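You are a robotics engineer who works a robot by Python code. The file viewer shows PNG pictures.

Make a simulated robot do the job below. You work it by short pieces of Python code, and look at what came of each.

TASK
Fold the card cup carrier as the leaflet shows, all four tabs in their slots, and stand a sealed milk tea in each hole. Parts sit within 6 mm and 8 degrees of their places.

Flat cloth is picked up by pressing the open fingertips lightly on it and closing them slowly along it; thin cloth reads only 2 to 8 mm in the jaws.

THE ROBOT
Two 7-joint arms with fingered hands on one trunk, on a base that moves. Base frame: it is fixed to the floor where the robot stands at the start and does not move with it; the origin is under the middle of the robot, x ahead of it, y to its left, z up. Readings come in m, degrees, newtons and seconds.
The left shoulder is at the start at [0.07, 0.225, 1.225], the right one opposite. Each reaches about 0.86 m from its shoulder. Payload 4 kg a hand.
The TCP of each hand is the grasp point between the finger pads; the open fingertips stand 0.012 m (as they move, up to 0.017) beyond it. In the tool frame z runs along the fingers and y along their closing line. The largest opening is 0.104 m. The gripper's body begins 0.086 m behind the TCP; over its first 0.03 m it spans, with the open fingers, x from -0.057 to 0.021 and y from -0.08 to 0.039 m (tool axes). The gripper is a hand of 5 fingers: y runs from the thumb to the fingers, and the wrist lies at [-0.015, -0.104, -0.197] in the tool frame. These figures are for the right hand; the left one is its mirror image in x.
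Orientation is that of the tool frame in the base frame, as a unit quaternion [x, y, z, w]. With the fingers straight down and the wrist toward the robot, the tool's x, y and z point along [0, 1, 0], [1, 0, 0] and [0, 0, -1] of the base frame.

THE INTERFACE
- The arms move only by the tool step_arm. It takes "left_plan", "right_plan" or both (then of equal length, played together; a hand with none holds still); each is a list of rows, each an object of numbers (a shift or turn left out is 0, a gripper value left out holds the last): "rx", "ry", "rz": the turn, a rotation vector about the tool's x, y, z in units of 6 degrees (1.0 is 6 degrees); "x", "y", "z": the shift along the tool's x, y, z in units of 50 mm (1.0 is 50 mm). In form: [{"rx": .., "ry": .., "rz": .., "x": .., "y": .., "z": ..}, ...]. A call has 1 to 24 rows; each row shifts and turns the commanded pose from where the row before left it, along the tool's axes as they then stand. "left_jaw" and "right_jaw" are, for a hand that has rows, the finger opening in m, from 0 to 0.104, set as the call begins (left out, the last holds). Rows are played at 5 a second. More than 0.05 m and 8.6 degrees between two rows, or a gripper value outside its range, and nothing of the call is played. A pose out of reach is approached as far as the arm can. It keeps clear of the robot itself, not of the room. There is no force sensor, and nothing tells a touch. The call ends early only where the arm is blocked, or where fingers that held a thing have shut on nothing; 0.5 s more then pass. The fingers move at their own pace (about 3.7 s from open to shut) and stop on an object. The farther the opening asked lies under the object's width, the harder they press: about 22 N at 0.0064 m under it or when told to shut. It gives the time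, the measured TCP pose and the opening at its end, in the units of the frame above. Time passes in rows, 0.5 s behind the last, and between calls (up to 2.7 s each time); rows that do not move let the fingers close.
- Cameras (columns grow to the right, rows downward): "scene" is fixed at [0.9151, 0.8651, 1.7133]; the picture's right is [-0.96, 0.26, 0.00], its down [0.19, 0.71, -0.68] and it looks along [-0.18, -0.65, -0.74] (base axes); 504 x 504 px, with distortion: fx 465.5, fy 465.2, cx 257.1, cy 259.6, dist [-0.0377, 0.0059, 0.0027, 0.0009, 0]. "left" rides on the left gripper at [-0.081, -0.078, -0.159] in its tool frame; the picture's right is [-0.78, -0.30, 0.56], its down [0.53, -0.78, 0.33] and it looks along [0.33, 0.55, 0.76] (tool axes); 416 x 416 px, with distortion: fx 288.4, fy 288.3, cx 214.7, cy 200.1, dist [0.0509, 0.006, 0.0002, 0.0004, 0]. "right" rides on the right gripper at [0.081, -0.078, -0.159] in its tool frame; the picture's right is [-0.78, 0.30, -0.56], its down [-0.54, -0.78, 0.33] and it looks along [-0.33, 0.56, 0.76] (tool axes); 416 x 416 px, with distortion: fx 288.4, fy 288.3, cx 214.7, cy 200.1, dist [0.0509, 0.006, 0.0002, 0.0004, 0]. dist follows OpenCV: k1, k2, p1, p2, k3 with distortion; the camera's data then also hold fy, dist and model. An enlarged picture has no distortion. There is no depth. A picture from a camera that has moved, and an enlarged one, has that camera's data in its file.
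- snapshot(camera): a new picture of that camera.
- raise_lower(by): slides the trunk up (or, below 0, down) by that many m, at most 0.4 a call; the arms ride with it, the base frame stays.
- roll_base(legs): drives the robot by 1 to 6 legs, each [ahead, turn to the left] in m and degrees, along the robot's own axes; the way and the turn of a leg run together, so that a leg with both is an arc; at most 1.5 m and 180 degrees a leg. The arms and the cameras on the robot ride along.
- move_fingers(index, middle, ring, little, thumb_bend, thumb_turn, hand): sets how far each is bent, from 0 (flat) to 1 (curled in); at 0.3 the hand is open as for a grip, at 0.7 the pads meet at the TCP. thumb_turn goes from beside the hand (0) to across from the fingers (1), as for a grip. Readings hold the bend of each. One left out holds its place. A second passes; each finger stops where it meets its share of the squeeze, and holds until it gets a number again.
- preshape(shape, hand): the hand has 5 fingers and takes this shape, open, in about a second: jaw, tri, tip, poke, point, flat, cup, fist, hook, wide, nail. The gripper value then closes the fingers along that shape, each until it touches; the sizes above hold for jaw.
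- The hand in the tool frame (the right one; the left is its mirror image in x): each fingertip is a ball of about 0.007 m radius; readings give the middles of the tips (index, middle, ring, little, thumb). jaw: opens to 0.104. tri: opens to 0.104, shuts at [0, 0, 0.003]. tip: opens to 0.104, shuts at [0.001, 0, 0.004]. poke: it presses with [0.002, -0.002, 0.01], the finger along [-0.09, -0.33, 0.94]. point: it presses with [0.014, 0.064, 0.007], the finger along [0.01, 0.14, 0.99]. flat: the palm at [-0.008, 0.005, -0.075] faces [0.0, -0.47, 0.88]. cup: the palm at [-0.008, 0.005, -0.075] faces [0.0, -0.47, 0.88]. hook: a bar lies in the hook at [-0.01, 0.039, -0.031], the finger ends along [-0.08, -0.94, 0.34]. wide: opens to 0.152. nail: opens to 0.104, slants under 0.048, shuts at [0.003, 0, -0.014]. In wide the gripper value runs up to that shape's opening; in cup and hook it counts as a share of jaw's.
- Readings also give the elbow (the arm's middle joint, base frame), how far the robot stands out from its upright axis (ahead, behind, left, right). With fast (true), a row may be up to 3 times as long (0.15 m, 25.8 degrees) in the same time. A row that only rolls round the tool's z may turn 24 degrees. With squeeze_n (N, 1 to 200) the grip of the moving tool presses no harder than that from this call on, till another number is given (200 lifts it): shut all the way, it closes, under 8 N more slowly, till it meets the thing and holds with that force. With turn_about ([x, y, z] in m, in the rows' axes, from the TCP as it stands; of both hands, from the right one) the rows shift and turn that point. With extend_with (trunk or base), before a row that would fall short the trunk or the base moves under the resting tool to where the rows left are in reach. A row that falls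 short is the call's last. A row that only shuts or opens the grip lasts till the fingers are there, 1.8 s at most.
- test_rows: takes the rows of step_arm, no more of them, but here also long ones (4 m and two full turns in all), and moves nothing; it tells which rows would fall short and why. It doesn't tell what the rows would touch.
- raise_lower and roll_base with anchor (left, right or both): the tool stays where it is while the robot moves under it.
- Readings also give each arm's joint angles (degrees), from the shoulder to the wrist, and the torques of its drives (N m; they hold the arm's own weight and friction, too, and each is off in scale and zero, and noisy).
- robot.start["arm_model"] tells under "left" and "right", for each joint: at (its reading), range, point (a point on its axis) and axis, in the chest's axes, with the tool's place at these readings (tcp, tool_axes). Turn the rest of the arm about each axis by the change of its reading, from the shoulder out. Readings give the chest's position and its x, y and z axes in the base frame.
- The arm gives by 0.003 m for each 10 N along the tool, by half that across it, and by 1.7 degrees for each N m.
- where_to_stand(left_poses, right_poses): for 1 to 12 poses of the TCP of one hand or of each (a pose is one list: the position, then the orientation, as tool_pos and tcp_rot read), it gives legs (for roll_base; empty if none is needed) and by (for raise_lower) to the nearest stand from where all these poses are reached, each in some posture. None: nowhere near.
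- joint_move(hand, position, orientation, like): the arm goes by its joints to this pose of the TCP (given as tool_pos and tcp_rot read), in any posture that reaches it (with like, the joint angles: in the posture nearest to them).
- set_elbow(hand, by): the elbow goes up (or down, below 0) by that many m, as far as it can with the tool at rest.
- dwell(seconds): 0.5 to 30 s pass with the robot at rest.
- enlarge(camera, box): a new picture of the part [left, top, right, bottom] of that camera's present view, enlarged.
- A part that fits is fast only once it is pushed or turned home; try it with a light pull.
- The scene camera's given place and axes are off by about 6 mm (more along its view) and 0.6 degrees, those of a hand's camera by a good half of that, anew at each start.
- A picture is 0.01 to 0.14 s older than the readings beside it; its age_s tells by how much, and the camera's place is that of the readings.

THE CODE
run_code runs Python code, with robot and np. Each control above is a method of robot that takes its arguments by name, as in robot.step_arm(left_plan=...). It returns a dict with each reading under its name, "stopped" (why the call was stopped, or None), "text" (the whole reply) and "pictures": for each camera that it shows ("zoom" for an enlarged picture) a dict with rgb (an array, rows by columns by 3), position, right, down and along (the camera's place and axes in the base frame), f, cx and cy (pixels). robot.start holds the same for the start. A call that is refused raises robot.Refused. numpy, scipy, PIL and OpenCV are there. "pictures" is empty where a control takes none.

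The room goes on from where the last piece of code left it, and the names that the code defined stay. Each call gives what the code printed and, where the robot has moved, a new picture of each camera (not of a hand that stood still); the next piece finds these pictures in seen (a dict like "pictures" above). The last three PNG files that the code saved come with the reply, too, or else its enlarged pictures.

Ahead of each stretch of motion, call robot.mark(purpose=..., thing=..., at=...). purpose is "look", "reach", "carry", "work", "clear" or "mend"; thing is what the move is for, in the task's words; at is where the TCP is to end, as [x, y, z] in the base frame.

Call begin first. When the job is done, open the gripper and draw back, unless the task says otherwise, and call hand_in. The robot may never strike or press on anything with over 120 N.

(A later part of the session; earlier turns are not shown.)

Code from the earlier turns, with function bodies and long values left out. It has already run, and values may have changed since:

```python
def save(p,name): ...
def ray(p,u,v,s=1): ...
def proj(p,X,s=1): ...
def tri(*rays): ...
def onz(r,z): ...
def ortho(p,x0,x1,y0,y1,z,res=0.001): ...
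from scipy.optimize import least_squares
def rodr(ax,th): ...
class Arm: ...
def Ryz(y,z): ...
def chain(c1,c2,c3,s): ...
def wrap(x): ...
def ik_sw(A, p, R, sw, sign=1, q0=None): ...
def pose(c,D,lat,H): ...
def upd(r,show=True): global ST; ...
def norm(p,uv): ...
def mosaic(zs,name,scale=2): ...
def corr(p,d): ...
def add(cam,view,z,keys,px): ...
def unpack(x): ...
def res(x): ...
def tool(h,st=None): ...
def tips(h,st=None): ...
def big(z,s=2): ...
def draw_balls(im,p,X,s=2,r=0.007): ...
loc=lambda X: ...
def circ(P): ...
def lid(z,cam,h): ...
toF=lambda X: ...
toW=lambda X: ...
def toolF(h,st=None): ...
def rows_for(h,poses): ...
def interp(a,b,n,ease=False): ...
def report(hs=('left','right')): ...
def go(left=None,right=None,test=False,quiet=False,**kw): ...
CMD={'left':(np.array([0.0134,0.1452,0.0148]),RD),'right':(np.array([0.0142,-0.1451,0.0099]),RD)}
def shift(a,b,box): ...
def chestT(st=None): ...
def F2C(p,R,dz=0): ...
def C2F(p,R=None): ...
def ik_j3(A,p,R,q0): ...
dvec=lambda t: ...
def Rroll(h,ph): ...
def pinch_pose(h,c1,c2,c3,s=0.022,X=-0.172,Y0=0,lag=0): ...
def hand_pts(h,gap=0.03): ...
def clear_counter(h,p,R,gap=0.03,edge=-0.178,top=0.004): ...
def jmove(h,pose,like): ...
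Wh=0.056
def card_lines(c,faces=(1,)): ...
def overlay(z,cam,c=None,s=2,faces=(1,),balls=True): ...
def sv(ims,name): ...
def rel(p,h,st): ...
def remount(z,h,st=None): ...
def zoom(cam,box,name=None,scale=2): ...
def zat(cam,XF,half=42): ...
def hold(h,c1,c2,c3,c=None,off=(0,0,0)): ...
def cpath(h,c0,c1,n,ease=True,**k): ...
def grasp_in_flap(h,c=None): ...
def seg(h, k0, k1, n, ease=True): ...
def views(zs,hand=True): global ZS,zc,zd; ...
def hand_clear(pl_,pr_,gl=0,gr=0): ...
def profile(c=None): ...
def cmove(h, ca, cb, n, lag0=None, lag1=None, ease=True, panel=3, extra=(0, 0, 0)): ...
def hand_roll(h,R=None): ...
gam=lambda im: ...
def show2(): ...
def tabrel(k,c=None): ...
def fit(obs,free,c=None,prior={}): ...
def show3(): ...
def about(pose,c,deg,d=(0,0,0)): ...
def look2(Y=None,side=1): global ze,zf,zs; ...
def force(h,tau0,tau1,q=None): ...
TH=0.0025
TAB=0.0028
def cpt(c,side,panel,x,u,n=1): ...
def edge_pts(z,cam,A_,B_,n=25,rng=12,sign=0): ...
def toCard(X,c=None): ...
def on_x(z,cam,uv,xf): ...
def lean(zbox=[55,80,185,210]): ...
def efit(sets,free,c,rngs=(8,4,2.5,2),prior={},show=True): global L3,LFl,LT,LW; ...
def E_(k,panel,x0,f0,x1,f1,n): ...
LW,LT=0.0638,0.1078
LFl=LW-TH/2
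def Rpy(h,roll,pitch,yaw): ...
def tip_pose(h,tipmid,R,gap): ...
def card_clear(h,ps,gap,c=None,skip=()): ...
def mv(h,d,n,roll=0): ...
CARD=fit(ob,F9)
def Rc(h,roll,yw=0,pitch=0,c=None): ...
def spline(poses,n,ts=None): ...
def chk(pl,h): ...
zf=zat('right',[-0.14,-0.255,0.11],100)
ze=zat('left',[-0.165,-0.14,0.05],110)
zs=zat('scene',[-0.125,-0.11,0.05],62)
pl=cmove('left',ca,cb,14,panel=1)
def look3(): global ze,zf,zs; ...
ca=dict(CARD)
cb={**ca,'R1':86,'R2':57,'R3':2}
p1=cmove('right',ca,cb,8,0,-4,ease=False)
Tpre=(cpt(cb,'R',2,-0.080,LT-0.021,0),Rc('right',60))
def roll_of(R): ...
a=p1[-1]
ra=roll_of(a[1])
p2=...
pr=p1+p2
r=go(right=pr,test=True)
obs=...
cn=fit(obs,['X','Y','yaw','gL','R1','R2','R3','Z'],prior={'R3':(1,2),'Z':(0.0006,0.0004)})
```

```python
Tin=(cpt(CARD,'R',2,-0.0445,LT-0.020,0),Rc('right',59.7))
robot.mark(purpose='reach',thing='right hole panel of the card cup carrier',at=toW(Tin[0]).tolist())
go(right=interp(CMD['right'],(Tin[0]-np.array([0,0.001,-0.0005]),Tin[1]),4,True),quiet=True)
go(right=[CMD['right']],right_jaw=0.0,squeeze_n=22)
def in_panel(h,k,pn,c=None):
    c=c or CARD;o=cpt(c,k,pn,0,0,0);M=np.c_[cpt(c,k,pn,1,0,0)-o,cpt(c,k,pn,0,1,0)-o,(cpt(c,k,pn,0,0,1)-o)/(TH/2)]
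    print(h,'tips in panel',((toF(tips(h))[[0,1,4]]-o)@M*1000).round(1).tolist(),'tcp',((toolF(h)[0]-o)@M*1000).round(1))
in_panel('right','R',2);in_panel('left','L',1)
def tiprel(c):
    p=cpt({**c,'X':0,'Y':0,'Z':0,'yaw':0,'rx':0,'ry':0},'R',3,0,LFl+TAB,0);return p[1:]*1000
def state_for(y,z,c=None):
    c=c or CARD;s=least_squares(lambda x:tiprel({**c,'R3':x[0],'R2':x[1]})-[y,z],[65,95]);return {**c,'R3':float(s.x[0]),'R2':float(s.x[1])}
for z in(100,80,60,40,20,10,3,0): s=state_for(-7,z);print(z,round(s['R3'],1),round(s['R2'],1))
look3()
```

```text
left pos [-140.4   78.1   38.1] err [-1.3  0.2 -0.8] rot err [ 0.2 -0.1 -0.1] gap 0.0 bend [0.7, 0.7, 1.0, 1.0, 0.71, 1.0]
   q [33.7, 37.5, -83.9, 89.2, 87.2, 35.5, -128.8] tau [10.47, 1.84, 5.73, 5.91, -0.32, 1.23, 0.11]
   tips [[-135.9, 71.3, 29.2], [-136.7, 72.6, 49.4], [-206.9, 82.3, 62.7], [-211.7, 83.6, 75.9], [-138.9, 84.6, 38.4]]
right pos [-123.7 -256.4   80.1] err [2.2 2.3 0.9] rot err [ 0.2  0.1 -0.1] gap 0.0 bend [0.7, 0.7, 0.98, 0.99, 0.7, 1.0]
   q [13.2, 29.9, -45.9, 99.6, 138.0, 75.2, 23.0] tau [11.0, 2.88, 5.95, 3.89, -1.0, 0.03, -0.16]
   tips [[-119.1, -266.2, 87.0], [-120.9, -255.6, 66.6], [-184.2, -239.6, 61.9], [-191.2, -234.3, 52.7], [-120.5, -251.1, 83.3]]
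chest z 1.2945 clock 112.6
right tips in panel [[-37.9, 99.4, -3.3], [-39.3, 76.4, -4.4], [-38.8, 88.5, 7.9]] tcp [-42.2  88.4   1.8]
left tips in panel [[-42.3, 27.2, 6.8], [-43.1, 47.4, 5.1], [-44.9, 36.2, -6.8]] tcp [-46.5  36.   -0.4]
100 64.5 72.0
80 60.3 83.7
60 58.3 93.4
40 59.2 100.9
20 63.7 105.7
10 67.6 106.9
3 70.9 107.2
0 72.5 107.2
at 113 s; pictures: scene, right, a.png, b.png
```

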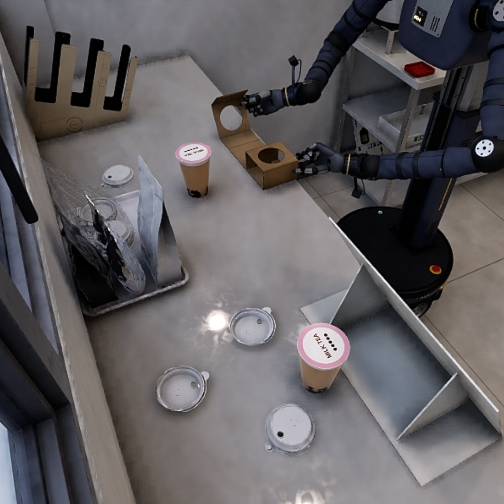

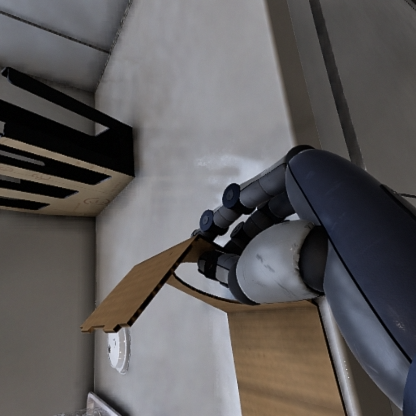

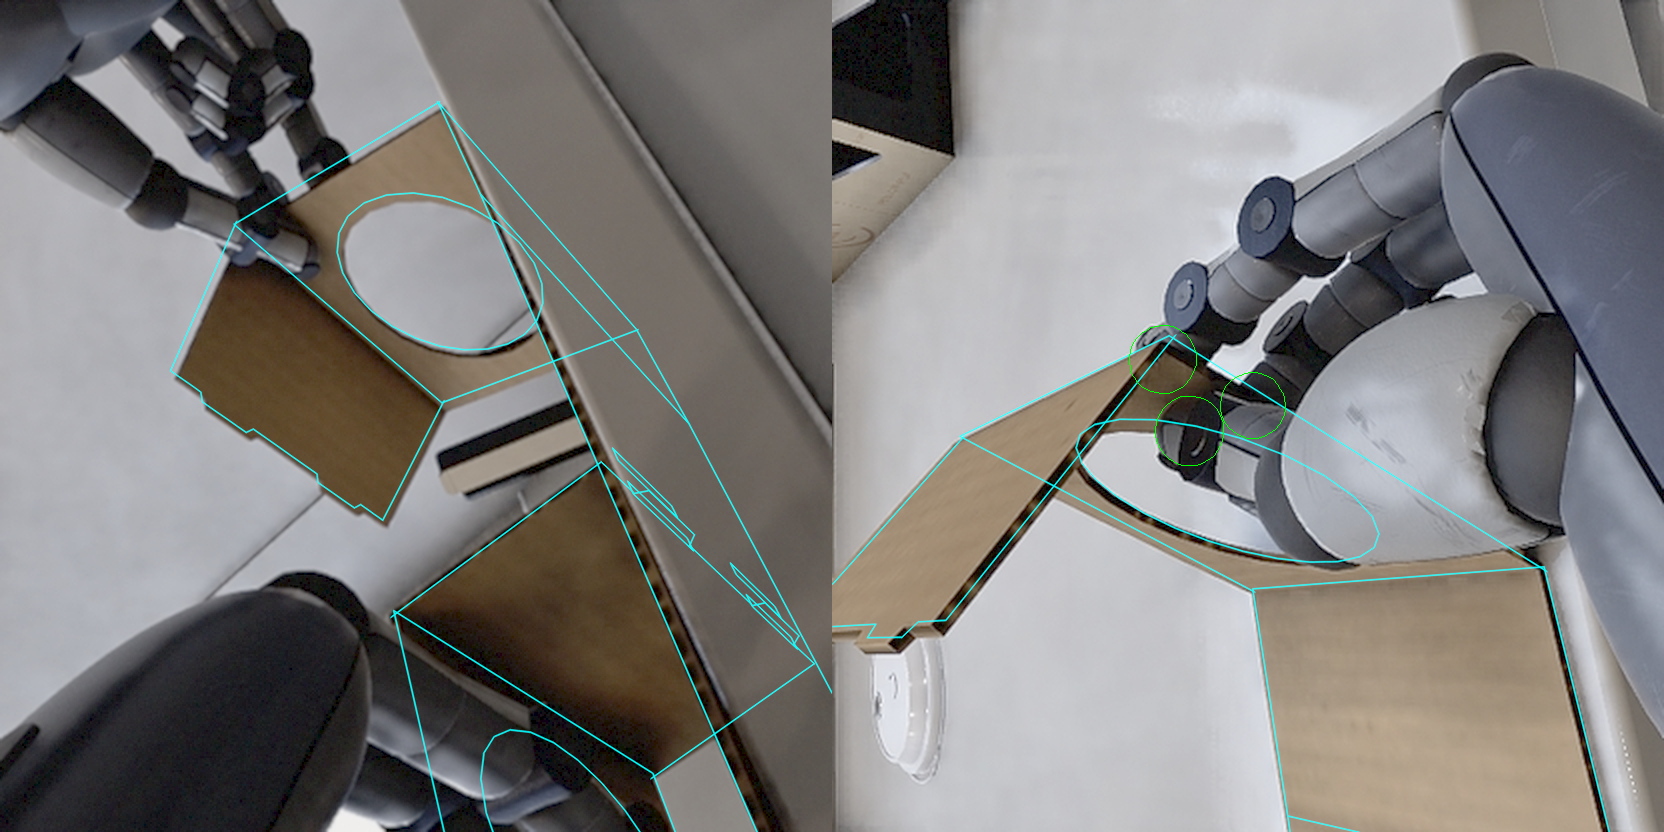

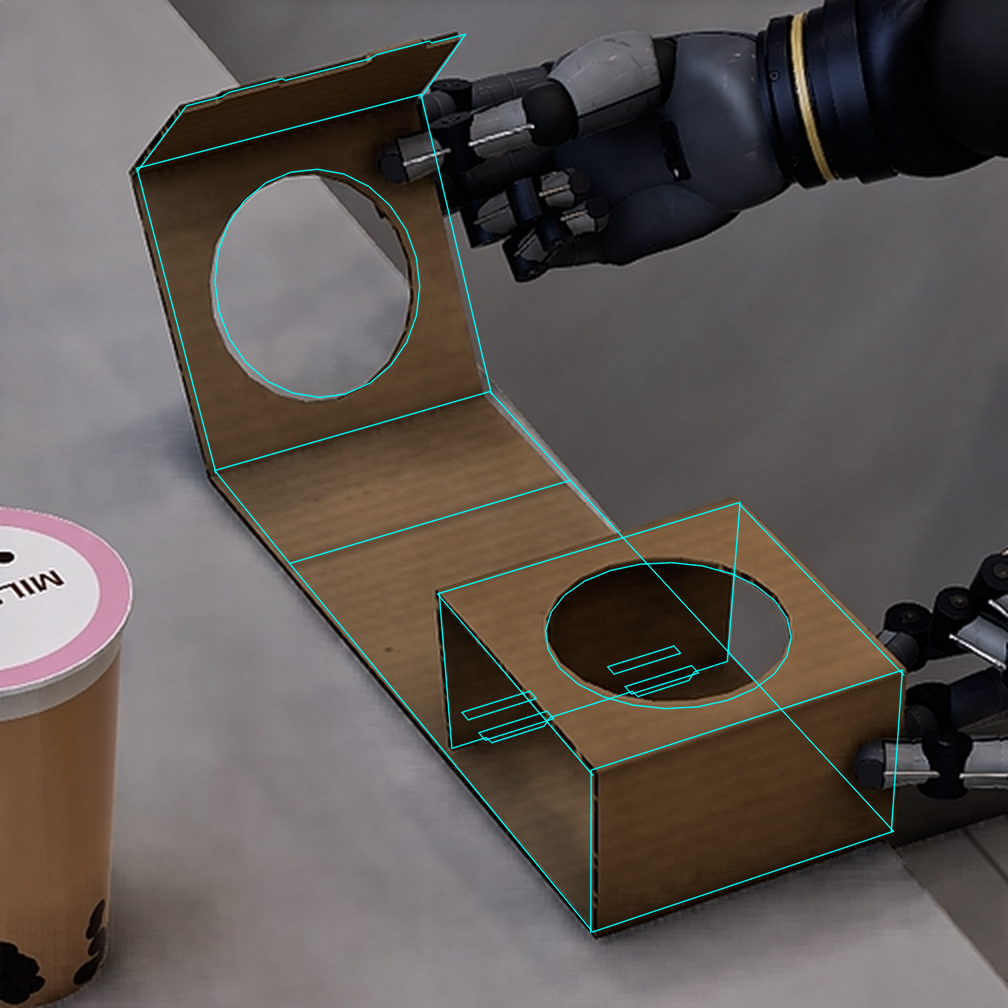

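```python
CARD['R2']=60.0
GT=dict(x=-0.0435,u=0.088)
def top_pose(c,err=(0,0,0),lag=0): return (cpt(c,'R',2,GT['x'],GT['u'],0)-np.array(err),Rc('right',c['R2']+c['R3']+lag,c=c))
def top_path(ca,cb,n,errb,lagb=0,ease=False):
    erra=top_pose(ca)[0]-CMD['right'][0];laga=(roll_of(CMD['right'][1])-ca['R2']-ca['R3']+180)%360-180;out=[]
    for i in range(1,n+1):
        s=i/n
        if ease: s=0.5*s+0.5*(3*s*s-2*s**3)
        out.append(top_pose({q:ca[q]+(cb[q]-ca[q])*s for q in ca},erra+(np.array(errb)-erra)*s,laga+(lagb-laga)*s))
    return out
ca=dict(CARD);cb={**ca,'R3':50,'R2':76}
pr=top_path(ca,cb,10,(0.001,0.001,0));chk(pr,'right')
robot.mark(purpose='work',thing='right wall of the card cup carrier (fold up)',at=toW(pr[-1][0]).tolist())
go(right=pr);CARD.update(cb);in_panel('right','R',2);in_panel('left','L',1);look3()
```

```text
right max step mm 0.0137 deg 6.6
left pos [-141.3   79.    38. ] err [-2.2  1.1 -0.9] rot err [ 0.2 -0.1 -0.2] gap 0.0 bend [0.7, 0.71, 1.0, 1.0, 0.71, 1.0]
   q [33.7, 37.6, -83.9, 89.4, 87.3, 35.5, -128.9] tau [9.86, 1.78, 4.23, 5.69, -0.17, 0.14, 0.18]
   tips [[-137.4, 73.7, 27.2], [-138.0, 74.2, 43.7], [-207.8, 83.3, 62.6], [-212.7, 84.7, 75.8], [-138.3, 86.0, 36.2]]
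right pos [-127.  -137.3  122.5] err [3.4 2.7 0.4] rot err [-0.2 -0.2  0.2] gap 0.0008 bend [0.71, 0.69, 1.0, 1.0, 0.7, 1.0]
   q [24.6, 19.0, -68.6, 80.4, 100.0, 92.5, -14.7] tau [12.78, -1.57, 4.16, 3.69, -1.11, -0.26, 0.01]
   tips [[-123.7, -140.0, 128.1], [-122.5, -152.0, 114.4], [-191.5, -150.9, 98.7], [-196.8, -156.9, 88.0], [-125.4, -134.6, 115.2]]
chest z 1.2941 clock 115.2
right tips in panel [[-37.9, 92.2, -4.5], [-37.2, 74.0, -6.2], [-39.4, 84.9, 7.5]] tcp [-41.1  89.2   1.1]
left tips in panel [[-43.8, 25.2, 4.3], [-44.3, 41.7, 3.6], [-44.2, 34.0, -8.1]] tcp [-47.5  35.9  -1.3]
at 115 s; pictures: scene, right, a.png, b.png
```

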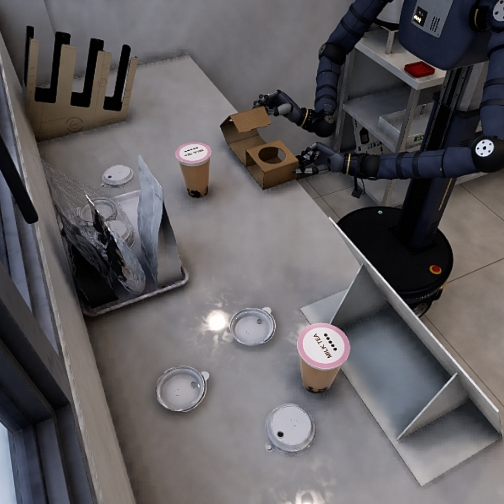

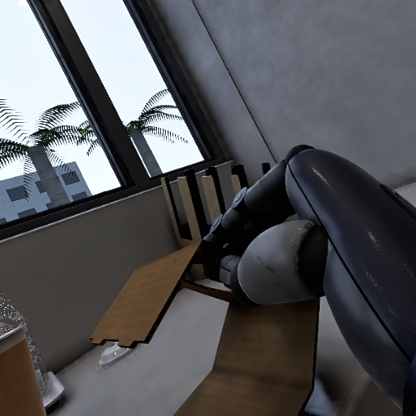

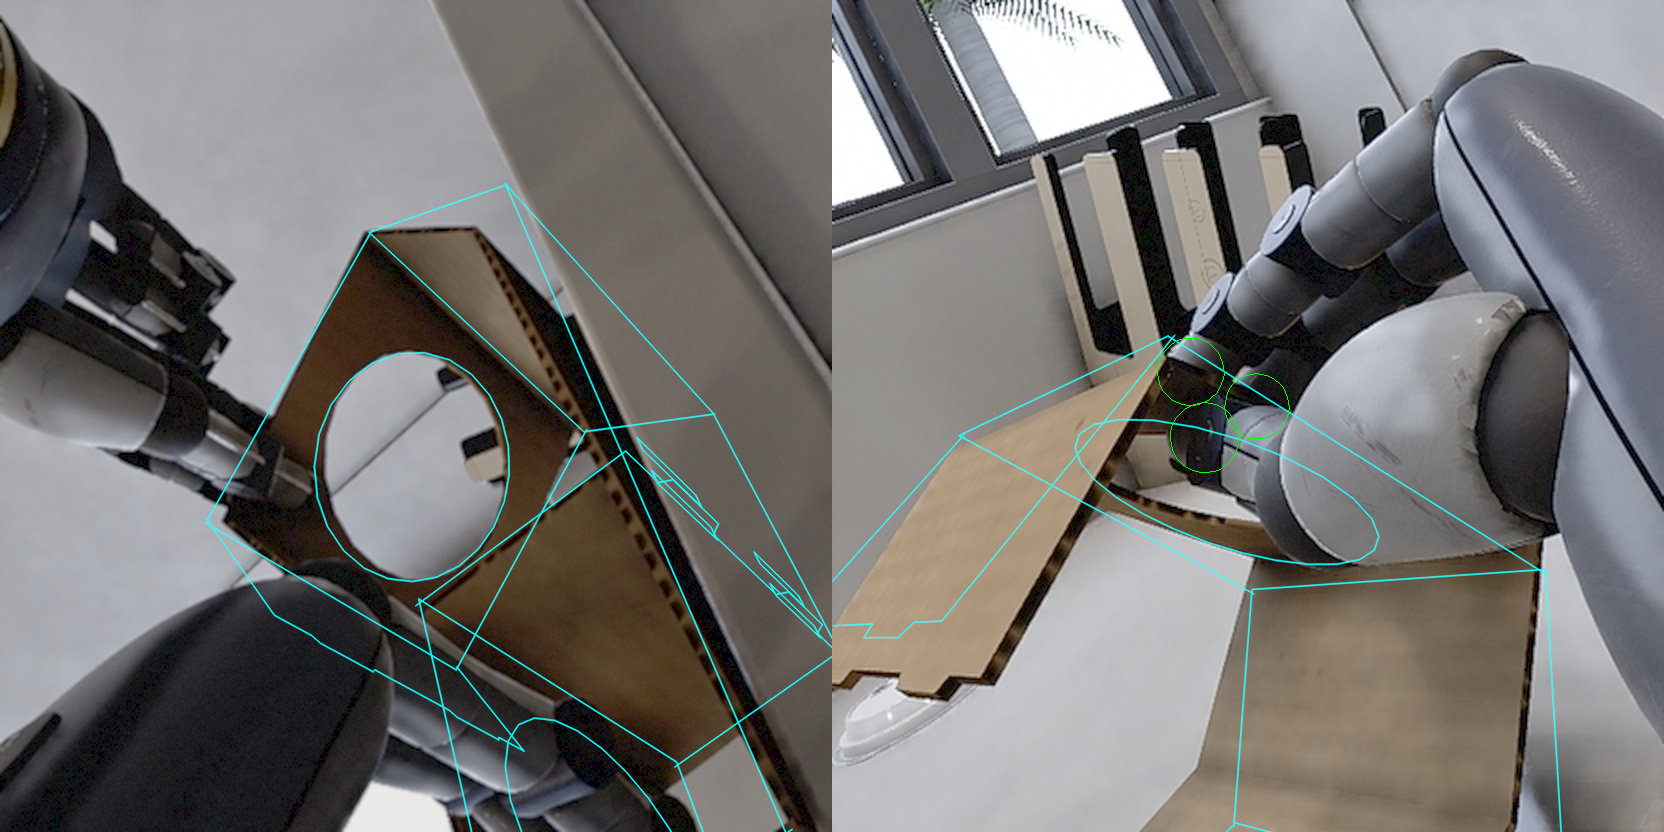

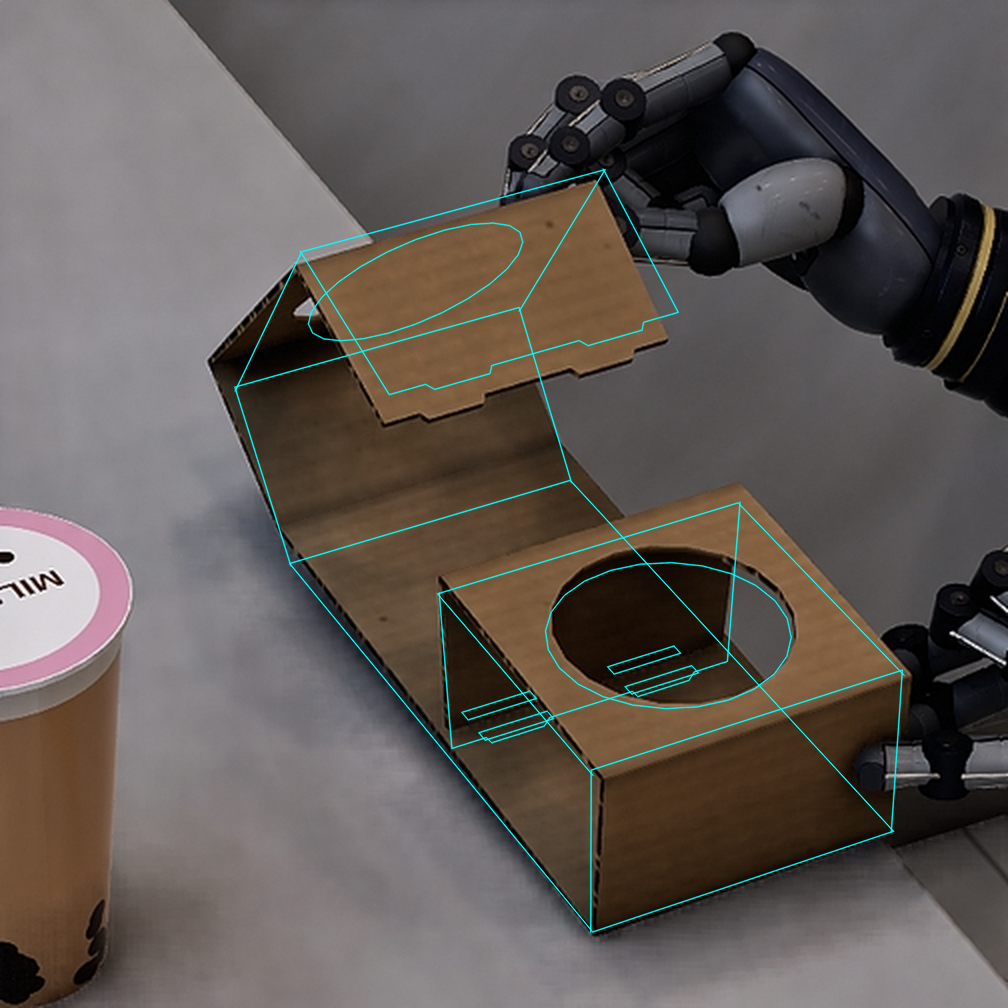

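```python
obs=[('scene',zs,('R',3,Wh,LFl,-1),(385,423)),('scene',zs,('R',3,-Wh,LFl,-1),(667,339)),('scene',zs,('R',3,Wh,0,-1),(298,262)),('scene',zs,('R',3,-Wh,0,-1),(598,183)),('scene',zs,('R',2,Wh,0,-1),(206,363)),('scene',zs,('R',1,Wh,0),(276,526)),('scene',zs,('R',1,-Wh,0),(559,444)),
('scene',zs,('L',1,Wh,0,-1),(598,933)),('scene',zs,('L',1,-Wh,0,-1),(894,832)),('scene',zs,('L',1,-Wh,LW,-1),(910,677)),('scene',zs,('L',1,Wh,LW,-1),(606,780)),('scene',zs,('L',2,Wh,LT,-1),(443,573)),('scene',zs,('L',2,-Wh,LT,-1),(741,484)),
('right',zf,('R',3,-Wh,LFl),(992-832,685)),('right',zf,('R',1,Wh,0),(1198-832,767)),
('left',ze,('R',2,-Wh,0,-1),(365,230)),('left',ze,('R',1,-Wh,0,-1),(478,227)),('left',ze,('R',3,-Wh,0,-1),(222,520)),('left',ze,('L',3,-Wh,LFl),(601,468)),('left',ze,('L',3,-Wh,0),(424,605))]
cn=fit(obs,['X','Y','yaw','gL','R1','R2','R3','Z','rx','ry'])
CARD.update(cn);in_panel('right','R',2);in_panel('left','L',1);profile()
sv([gam(overlay(ze,'left',balls=False)),gam(overlay(zf,'right'))],'a.png')
z1=zat('left',cpt(CARD,'L',3,-Wh,0.04),45);z2=zat('right',toolF('right')[0],50);sv([gam(big(z1)),gam(overlay(z2,'right'))],'b.png')
```

```text
{'X': -88.1, 'Y': -35.1, 'Z': 7.9, 'yaw': 3.5, 'rx': -4.7, 'ry': -0.7, 'L1': 91.6, 'L2': 88.7, 'L3': 90.1, 'R1': 71.8, 'R2': 98.1, 'R3': 32.1, 'gL': -3.8} res px [ -5.   1.  13.  -3.   1.   2.   1.  -2.   1.  -5.   2.   2.  -1.  -0.  -1.   6.  -1.   5.  -1.   1.  -3.  -1.  -5.  -1.  -5.  -4.   2.  -0.  -3.
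   2.   4.   4.   6.  -3.   3.  -1.   3. -11. -18.  14.  -0.  -1.  -2.  -5.   0.   3.] cam [-0.0222 -0.2566 -0.5557 -1.6242  0.0875  0.7694]
right tips in panel [[-40.5, 95.0, -6.5], [-40.3, 76.8, -5.4], [-42.1, 89.7, 6.4]] tcp [-43.7  93.1  -0.5]
left tips in panel [[-42.3, 27.8, 2.6], [-42.6, 44.3, 2.3], [-42.3, 37.0, -9.6]] tcp [-45.8  38.7  -2.8]
L [[-30.6, 8.3], [76.7, -0.5], [77.5, 63.3], [-29.7, 72.1], [-30.6, 6.7]]
R [[-43.2, 9.3], [-150.5, 18.1], [-201.5, 56.3], [-125.7, 132.7], [-67.4, 103.5]]
at 115 s; pictures: a.png, b.png
```

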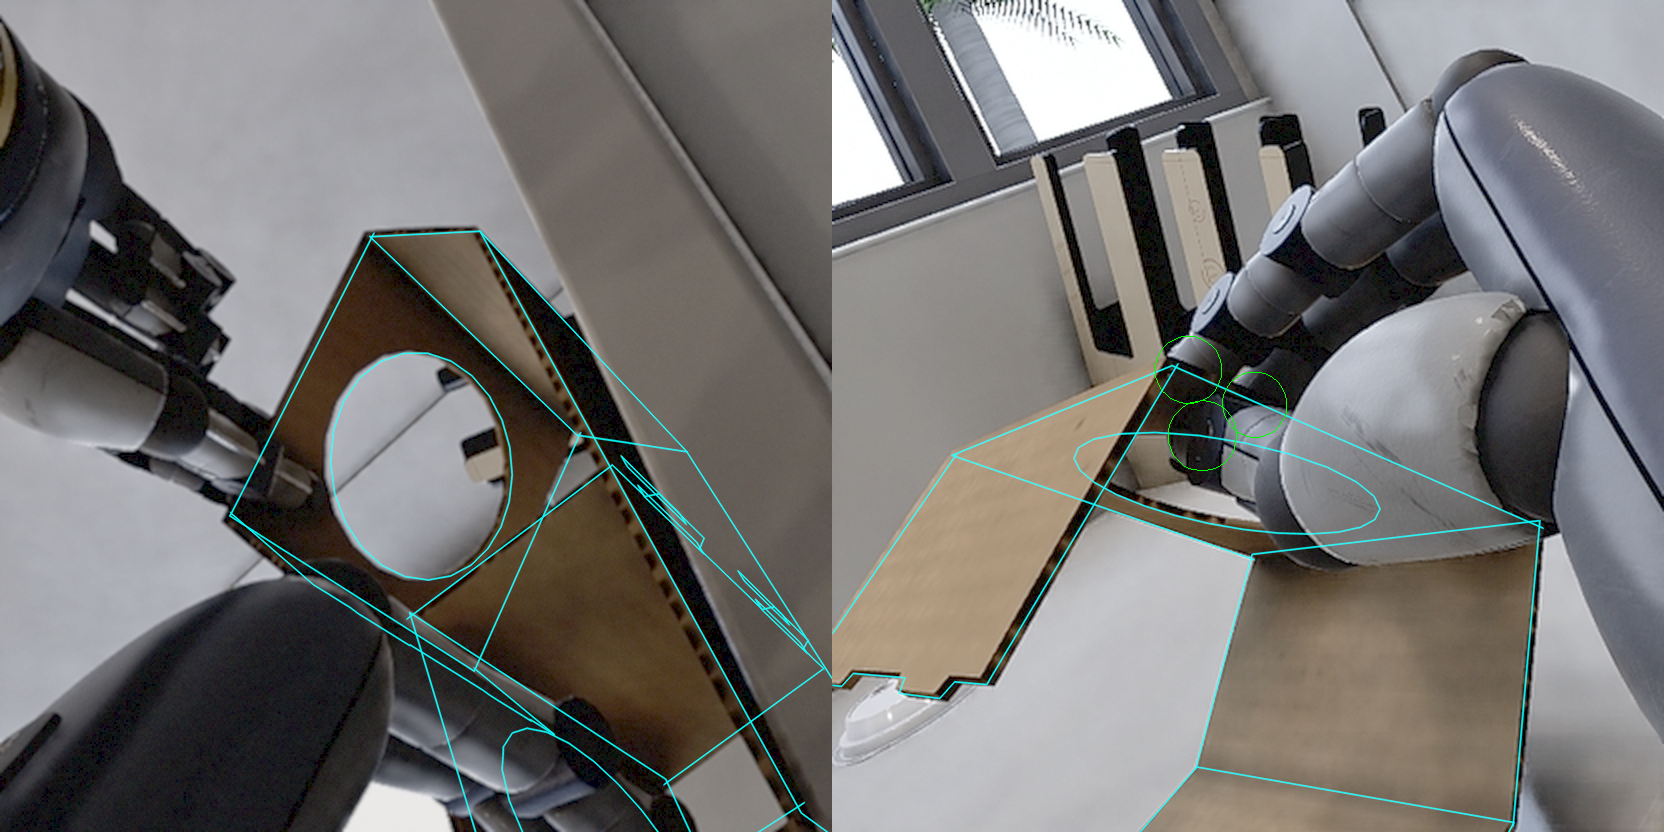

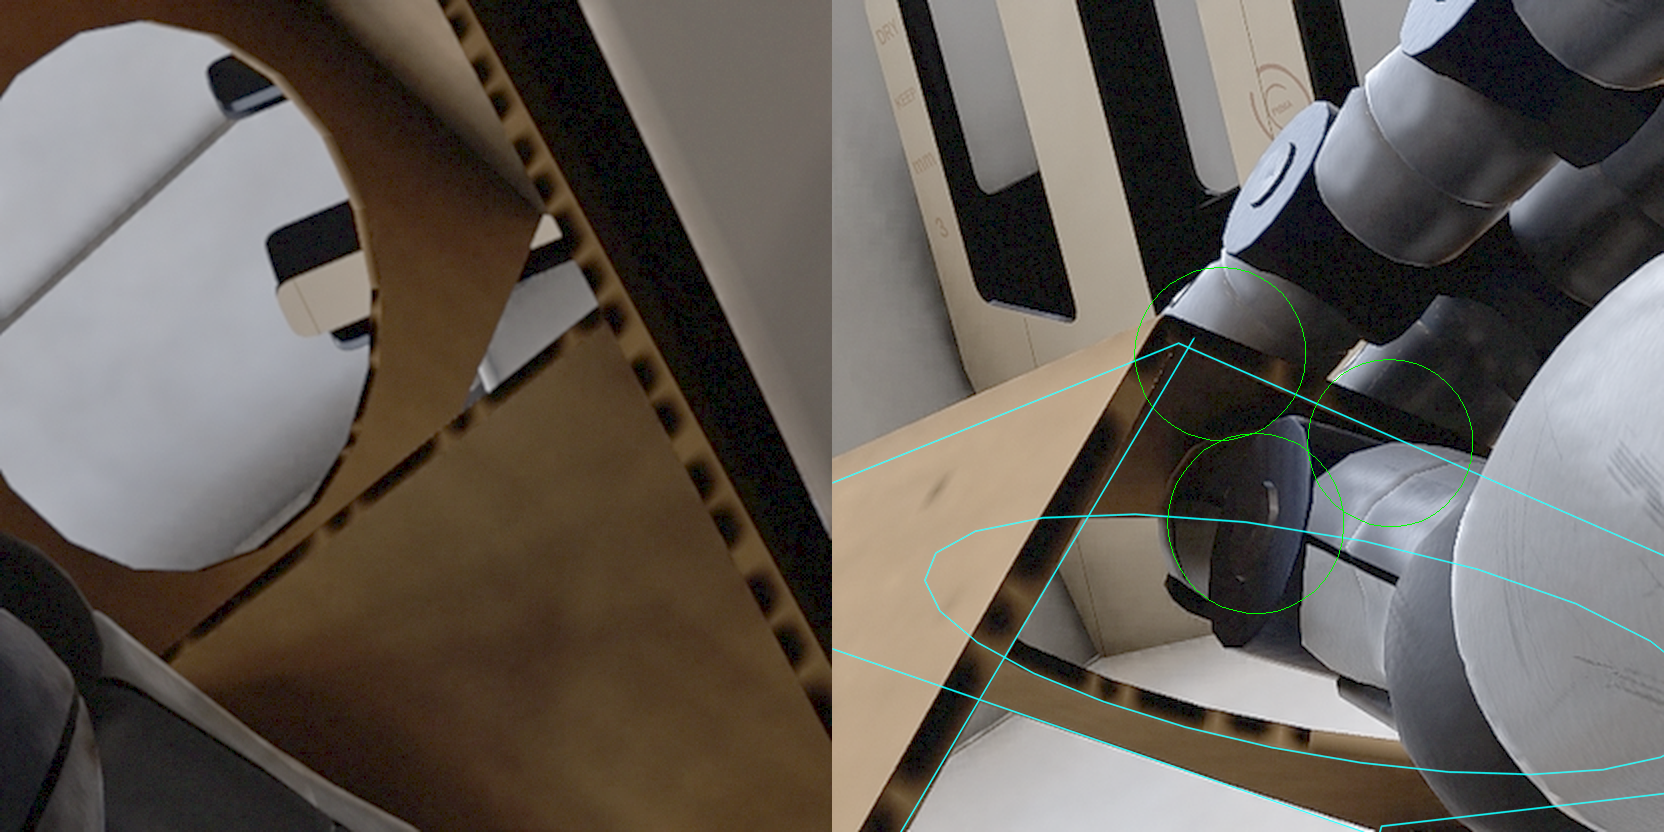

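```python
GT['u']=0.0895
ca=dict(CARD);cb={**ca,'X':-0.0892,'Y':-0.0340,'Z':0.0007,'yaw':2.5,'rx':0,'ry':0,'gL':-1.0,'R1':75,'R3':62,'R2':107}
print(tiprel(cb))
pr=top_path(ca,cb,8,(0.002,0.002,0),ease=True);chk(pr,'right')
print(hand_clear(CMD['left'],pr[-1]),card_clear('right',pr[-1],0,cb,skip=(0,1,2)))
robot.mark(purpose='work',thing='right wall and tabs of the card cup carrier (fold over to the slots)',at=toW(pr[-1][0]).tolist())
go(right=pr);CARD.update(cb);in_panel('right','R',2);in_panel('left','L',1)
def look4(hl=70,hr=110):
    global zs,ze,zf
    m=cpt(CARD,'R',0,-0.056,0.02,0)+np.array([0,0,0.03])
    zf=zat('right',m,hr);ze=zat('left',m-np.array([0,0.015,0]),hl);zs=zat('scene',[CARD['X'],-0.05,0.04],48)
    show4()
def show4():
    sv([gam(overlay(ze,'left',balls=False)),gam(overlay(zf,'right',balls=False))],'a.png');sv([overlay(zs,'scene',faces=(-1,),balls=False)],'b.png')
look4(90,130)
```

```text
[-9.6353 19.4151]
right max step mm 0.0103 deg 6.6
(0.066, (np.int64(13), np.int64(20))) ((0.0079, 'R2', 10), (0.0447, 10))
left pos [-141.3   78.6   37.9] err [-2.2  0.6 -1. ] rot err [ 0.2 -0.1 -0.1] gap 0.0 bend [0.7, 0.7, 1.0, 1.0, 0.71, 1.0]
   q [33.7, 37.5, -83.9, 89.4, 87.4, 35.4, -129.0] tau [9.34, 2.5, 4.49, 4.97, -0.09, 0.57, 0.24]
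   tips [[-137.4, 73.3, 27.1], [-137.9, 73.8, 43.6], [-207.8, 82.7, 62.5], [-212.6, 84.1, 75.7], [-137.8, 85.3, 36.8]]
right pos [-132.1  -93.1   75. ] err [ 0.1  1.  -0.4] rot err [0.1 0.  0.3] gap 0.0 bend [0.7, 0.7, 1.0, 1.0, 0.7, 1.0]
   q [29.1, 17.0, -81.6, 62.1, 84.2, 90.9, -33.9] tau [13.04, -0.27, 4.86, 2.73, -0.59, 0.35, -0.12]
   tips [[-128.0, -90.8, 81.9], [-128.6, -107.9, 77.9], [-196.0, -120.3, 65.2], [-201.1, -132.0, 61.2], [-129.4, -96.1, 68.2]]
chest z 1.2941 clock 117.4
right tips in panel [[-41.2, 91.9, -6.2], [-42.6, 74.4, -5.5], [-42.9, 84.1, 6.3]] tcp [-45.5  88.5   0.2]
left tips in panel [[-43.5, 25.2, 4.4], [-44.0, 41.7, 3.6], [-43.3, 34.7, -7.8]] tcp [-47.1  35.9  -1.3]
at 117 s; pictures: scene, right, a.png, b.png
```

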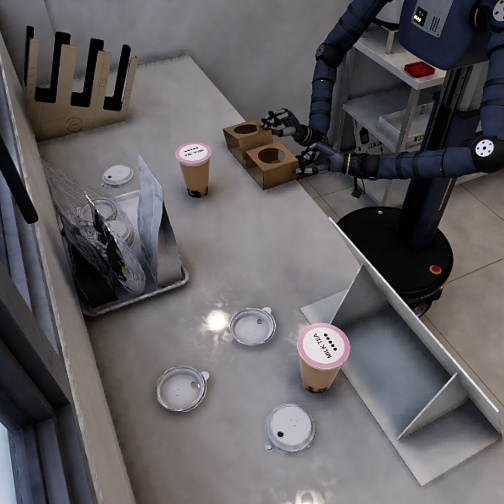

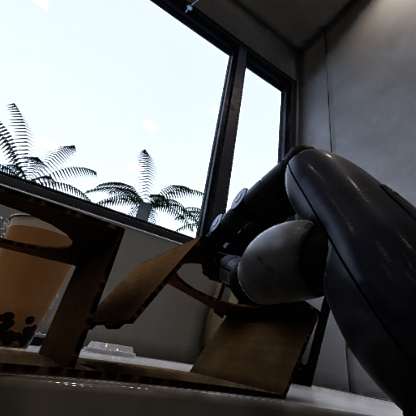

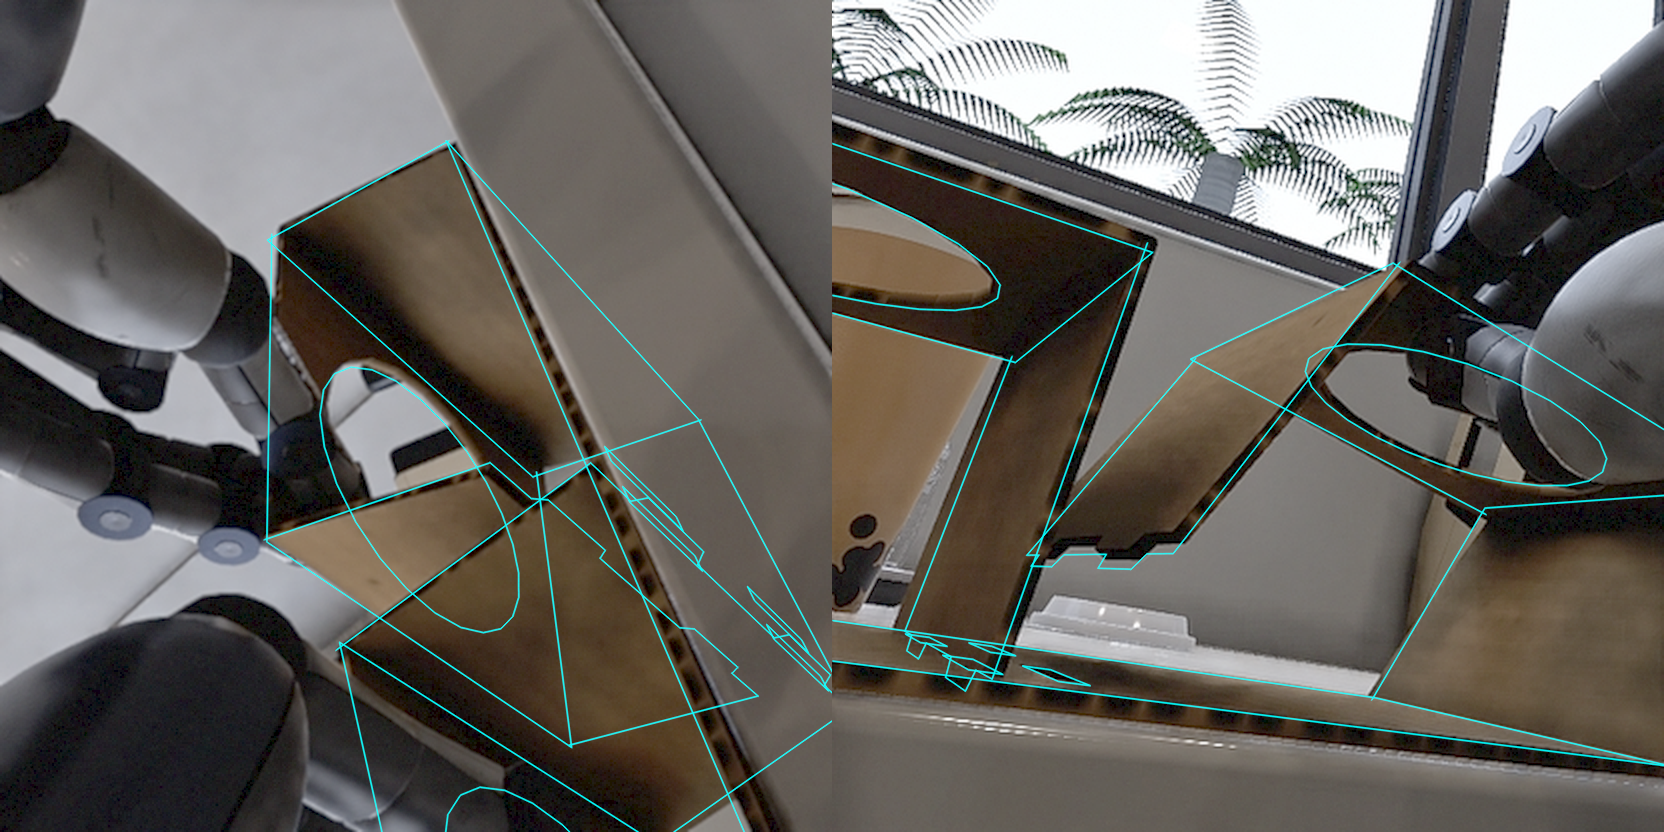

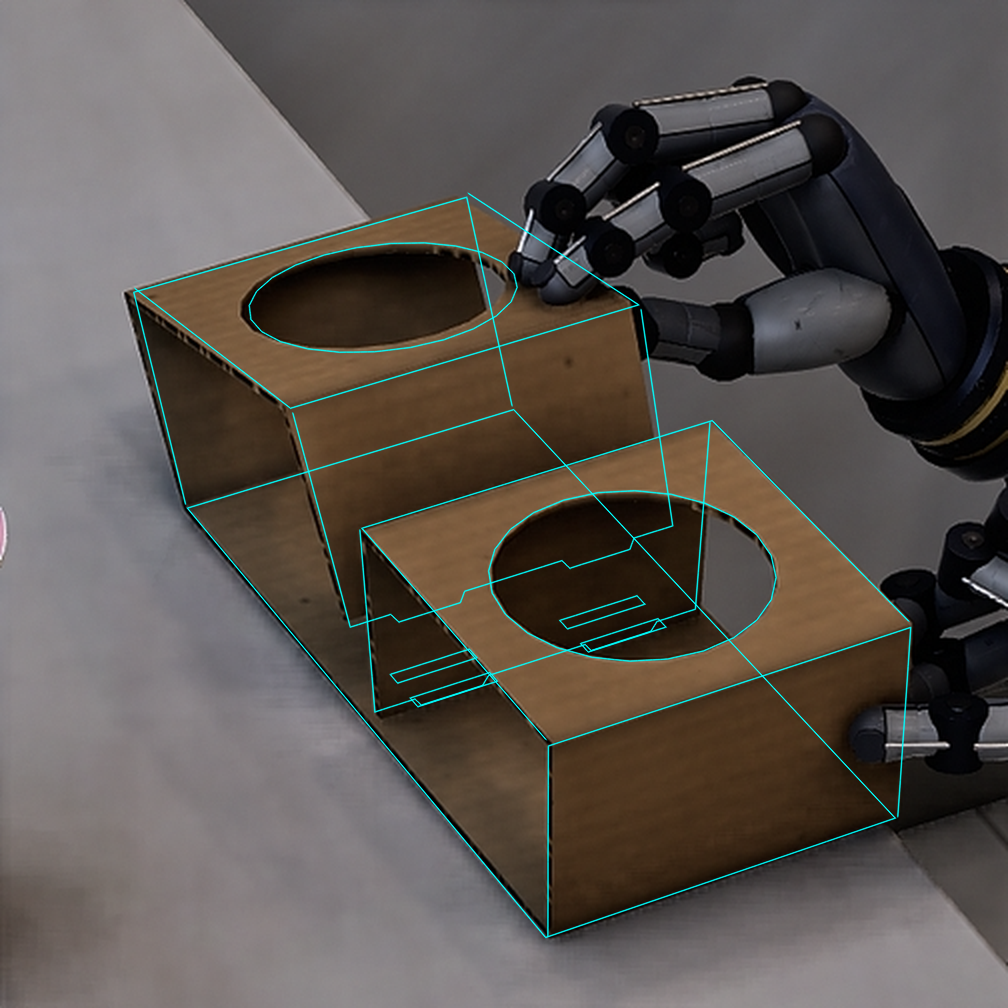

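```python
obs=[('scene',zs,('R',3,Wh,LFl,-1),(346,624)),('scene',zs,('R',3,Wh,0,-1),(289,412)),('scene',zs,('R',3,-Wh,0,-1),(636,311)),('scene',zs,('R',2,Wh,0,-1),(126,292)),('scene',zs,('R',2,-Wh,0,-1),(462,196)),('scene',zs,('R',1,Wh,0,-1),(184,510)),
('scene',zs,('L',1,Wh,0,-1),(549,938)),('scene',zs,('L',1,-Wh,0,-1),(897,818)),('scene',zs,('L',1,-Wh,LW,-1),(912,628)),('scene',zs,('L',1,Wh,LW,-1),(552,745)),('scene',zs,('L',2,Wh,LT,-1),(361,528)),('scene',zs,('L',2,-Wh,LT,-1),(712,420)),
('right',zf,('R',3,-Wh,LFl),(356,540)),('right',zf,('R',1,Wh,0),(534,697)),('right',zf,('L',3,-Wh,LFl,-1),(176,678)),('right',zf,('L',3,-Wh,0,-1),(326,246)),
('left',ze,('R',2,-Wh,0,-1),(280,226)),('left',ze,('R',1,-Wh,0,-1),(456,143)),('left',ze,('R',3,-Wh,0,-1),(268,541)),('left',ze,('R',3,-Wh,LFl,-1),(490,469)),('left',ze,('L',3,-Wh,LFl),(590,468)),('left',ze,('L',3,-Wh,0),(340,650))]
cn=fit(obs,['X','Y','yaw','gL','R1','R2','R3','Z','rx','ry'],prior={'Z':(0.0007,0.0005)})
CARD.update(cn);in_panel('right','R',2);in_panel('left','L',1);print(tiprel(CARD))
z2=zat('right',cpt(CARD,'R',0,-Wh,0.006)+[0,0,0.008],40);sv([gam(gam(big(z2))),gam(gam(overlay(z2,'right',balls=False)))],'c.png');show4()
```

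```text
{'X': -88.8, 'Y': -32.0, 'Z': 0.9, 'yaw': 2.7, 'rx': 0.2, 'ry': -0.3, 'L1': 91.6, 'L2': 88.7, 'L3': 90.1, 'R1': 72.8, 'R2': 110.7, 'R3': 57.4, 'gL': -1.9} res px [-7.  3. -2. -3. -2. -4.  3. -0. -1.  2.  2. -2.  2.  0.  3.  2. -0. -1. -2.  0.  1.  0.  0.  2. -4.  5. -0. -2. -1. -1.  4. -2. -2.  3.  4. -3.  1.
 -1. -8.  1.  0. -5.  2.  5.  1. -0.  2. -2. -3. -2.  1.] cam [-0.0086  0.599  -0.7116 -0.9523 -0.4883  0.4055]
right tips in panel [[-41.5, 95.3, -6.9], [-43.0, 77.8, -6.5], [-43.3, 87.3, 5.5]] tcp [-45.9  91.8  -0.5]
left tips in panel [[-43.5, 25.1, 5.8], [-44.0, 41.5, 4.7], [-43.3, 34.4, -6.5]] tcp [-47.1  35.7  -0.1]
[-11.2324  20.1759]
at 117 s; pictures: c.png, a.png, b.png
```

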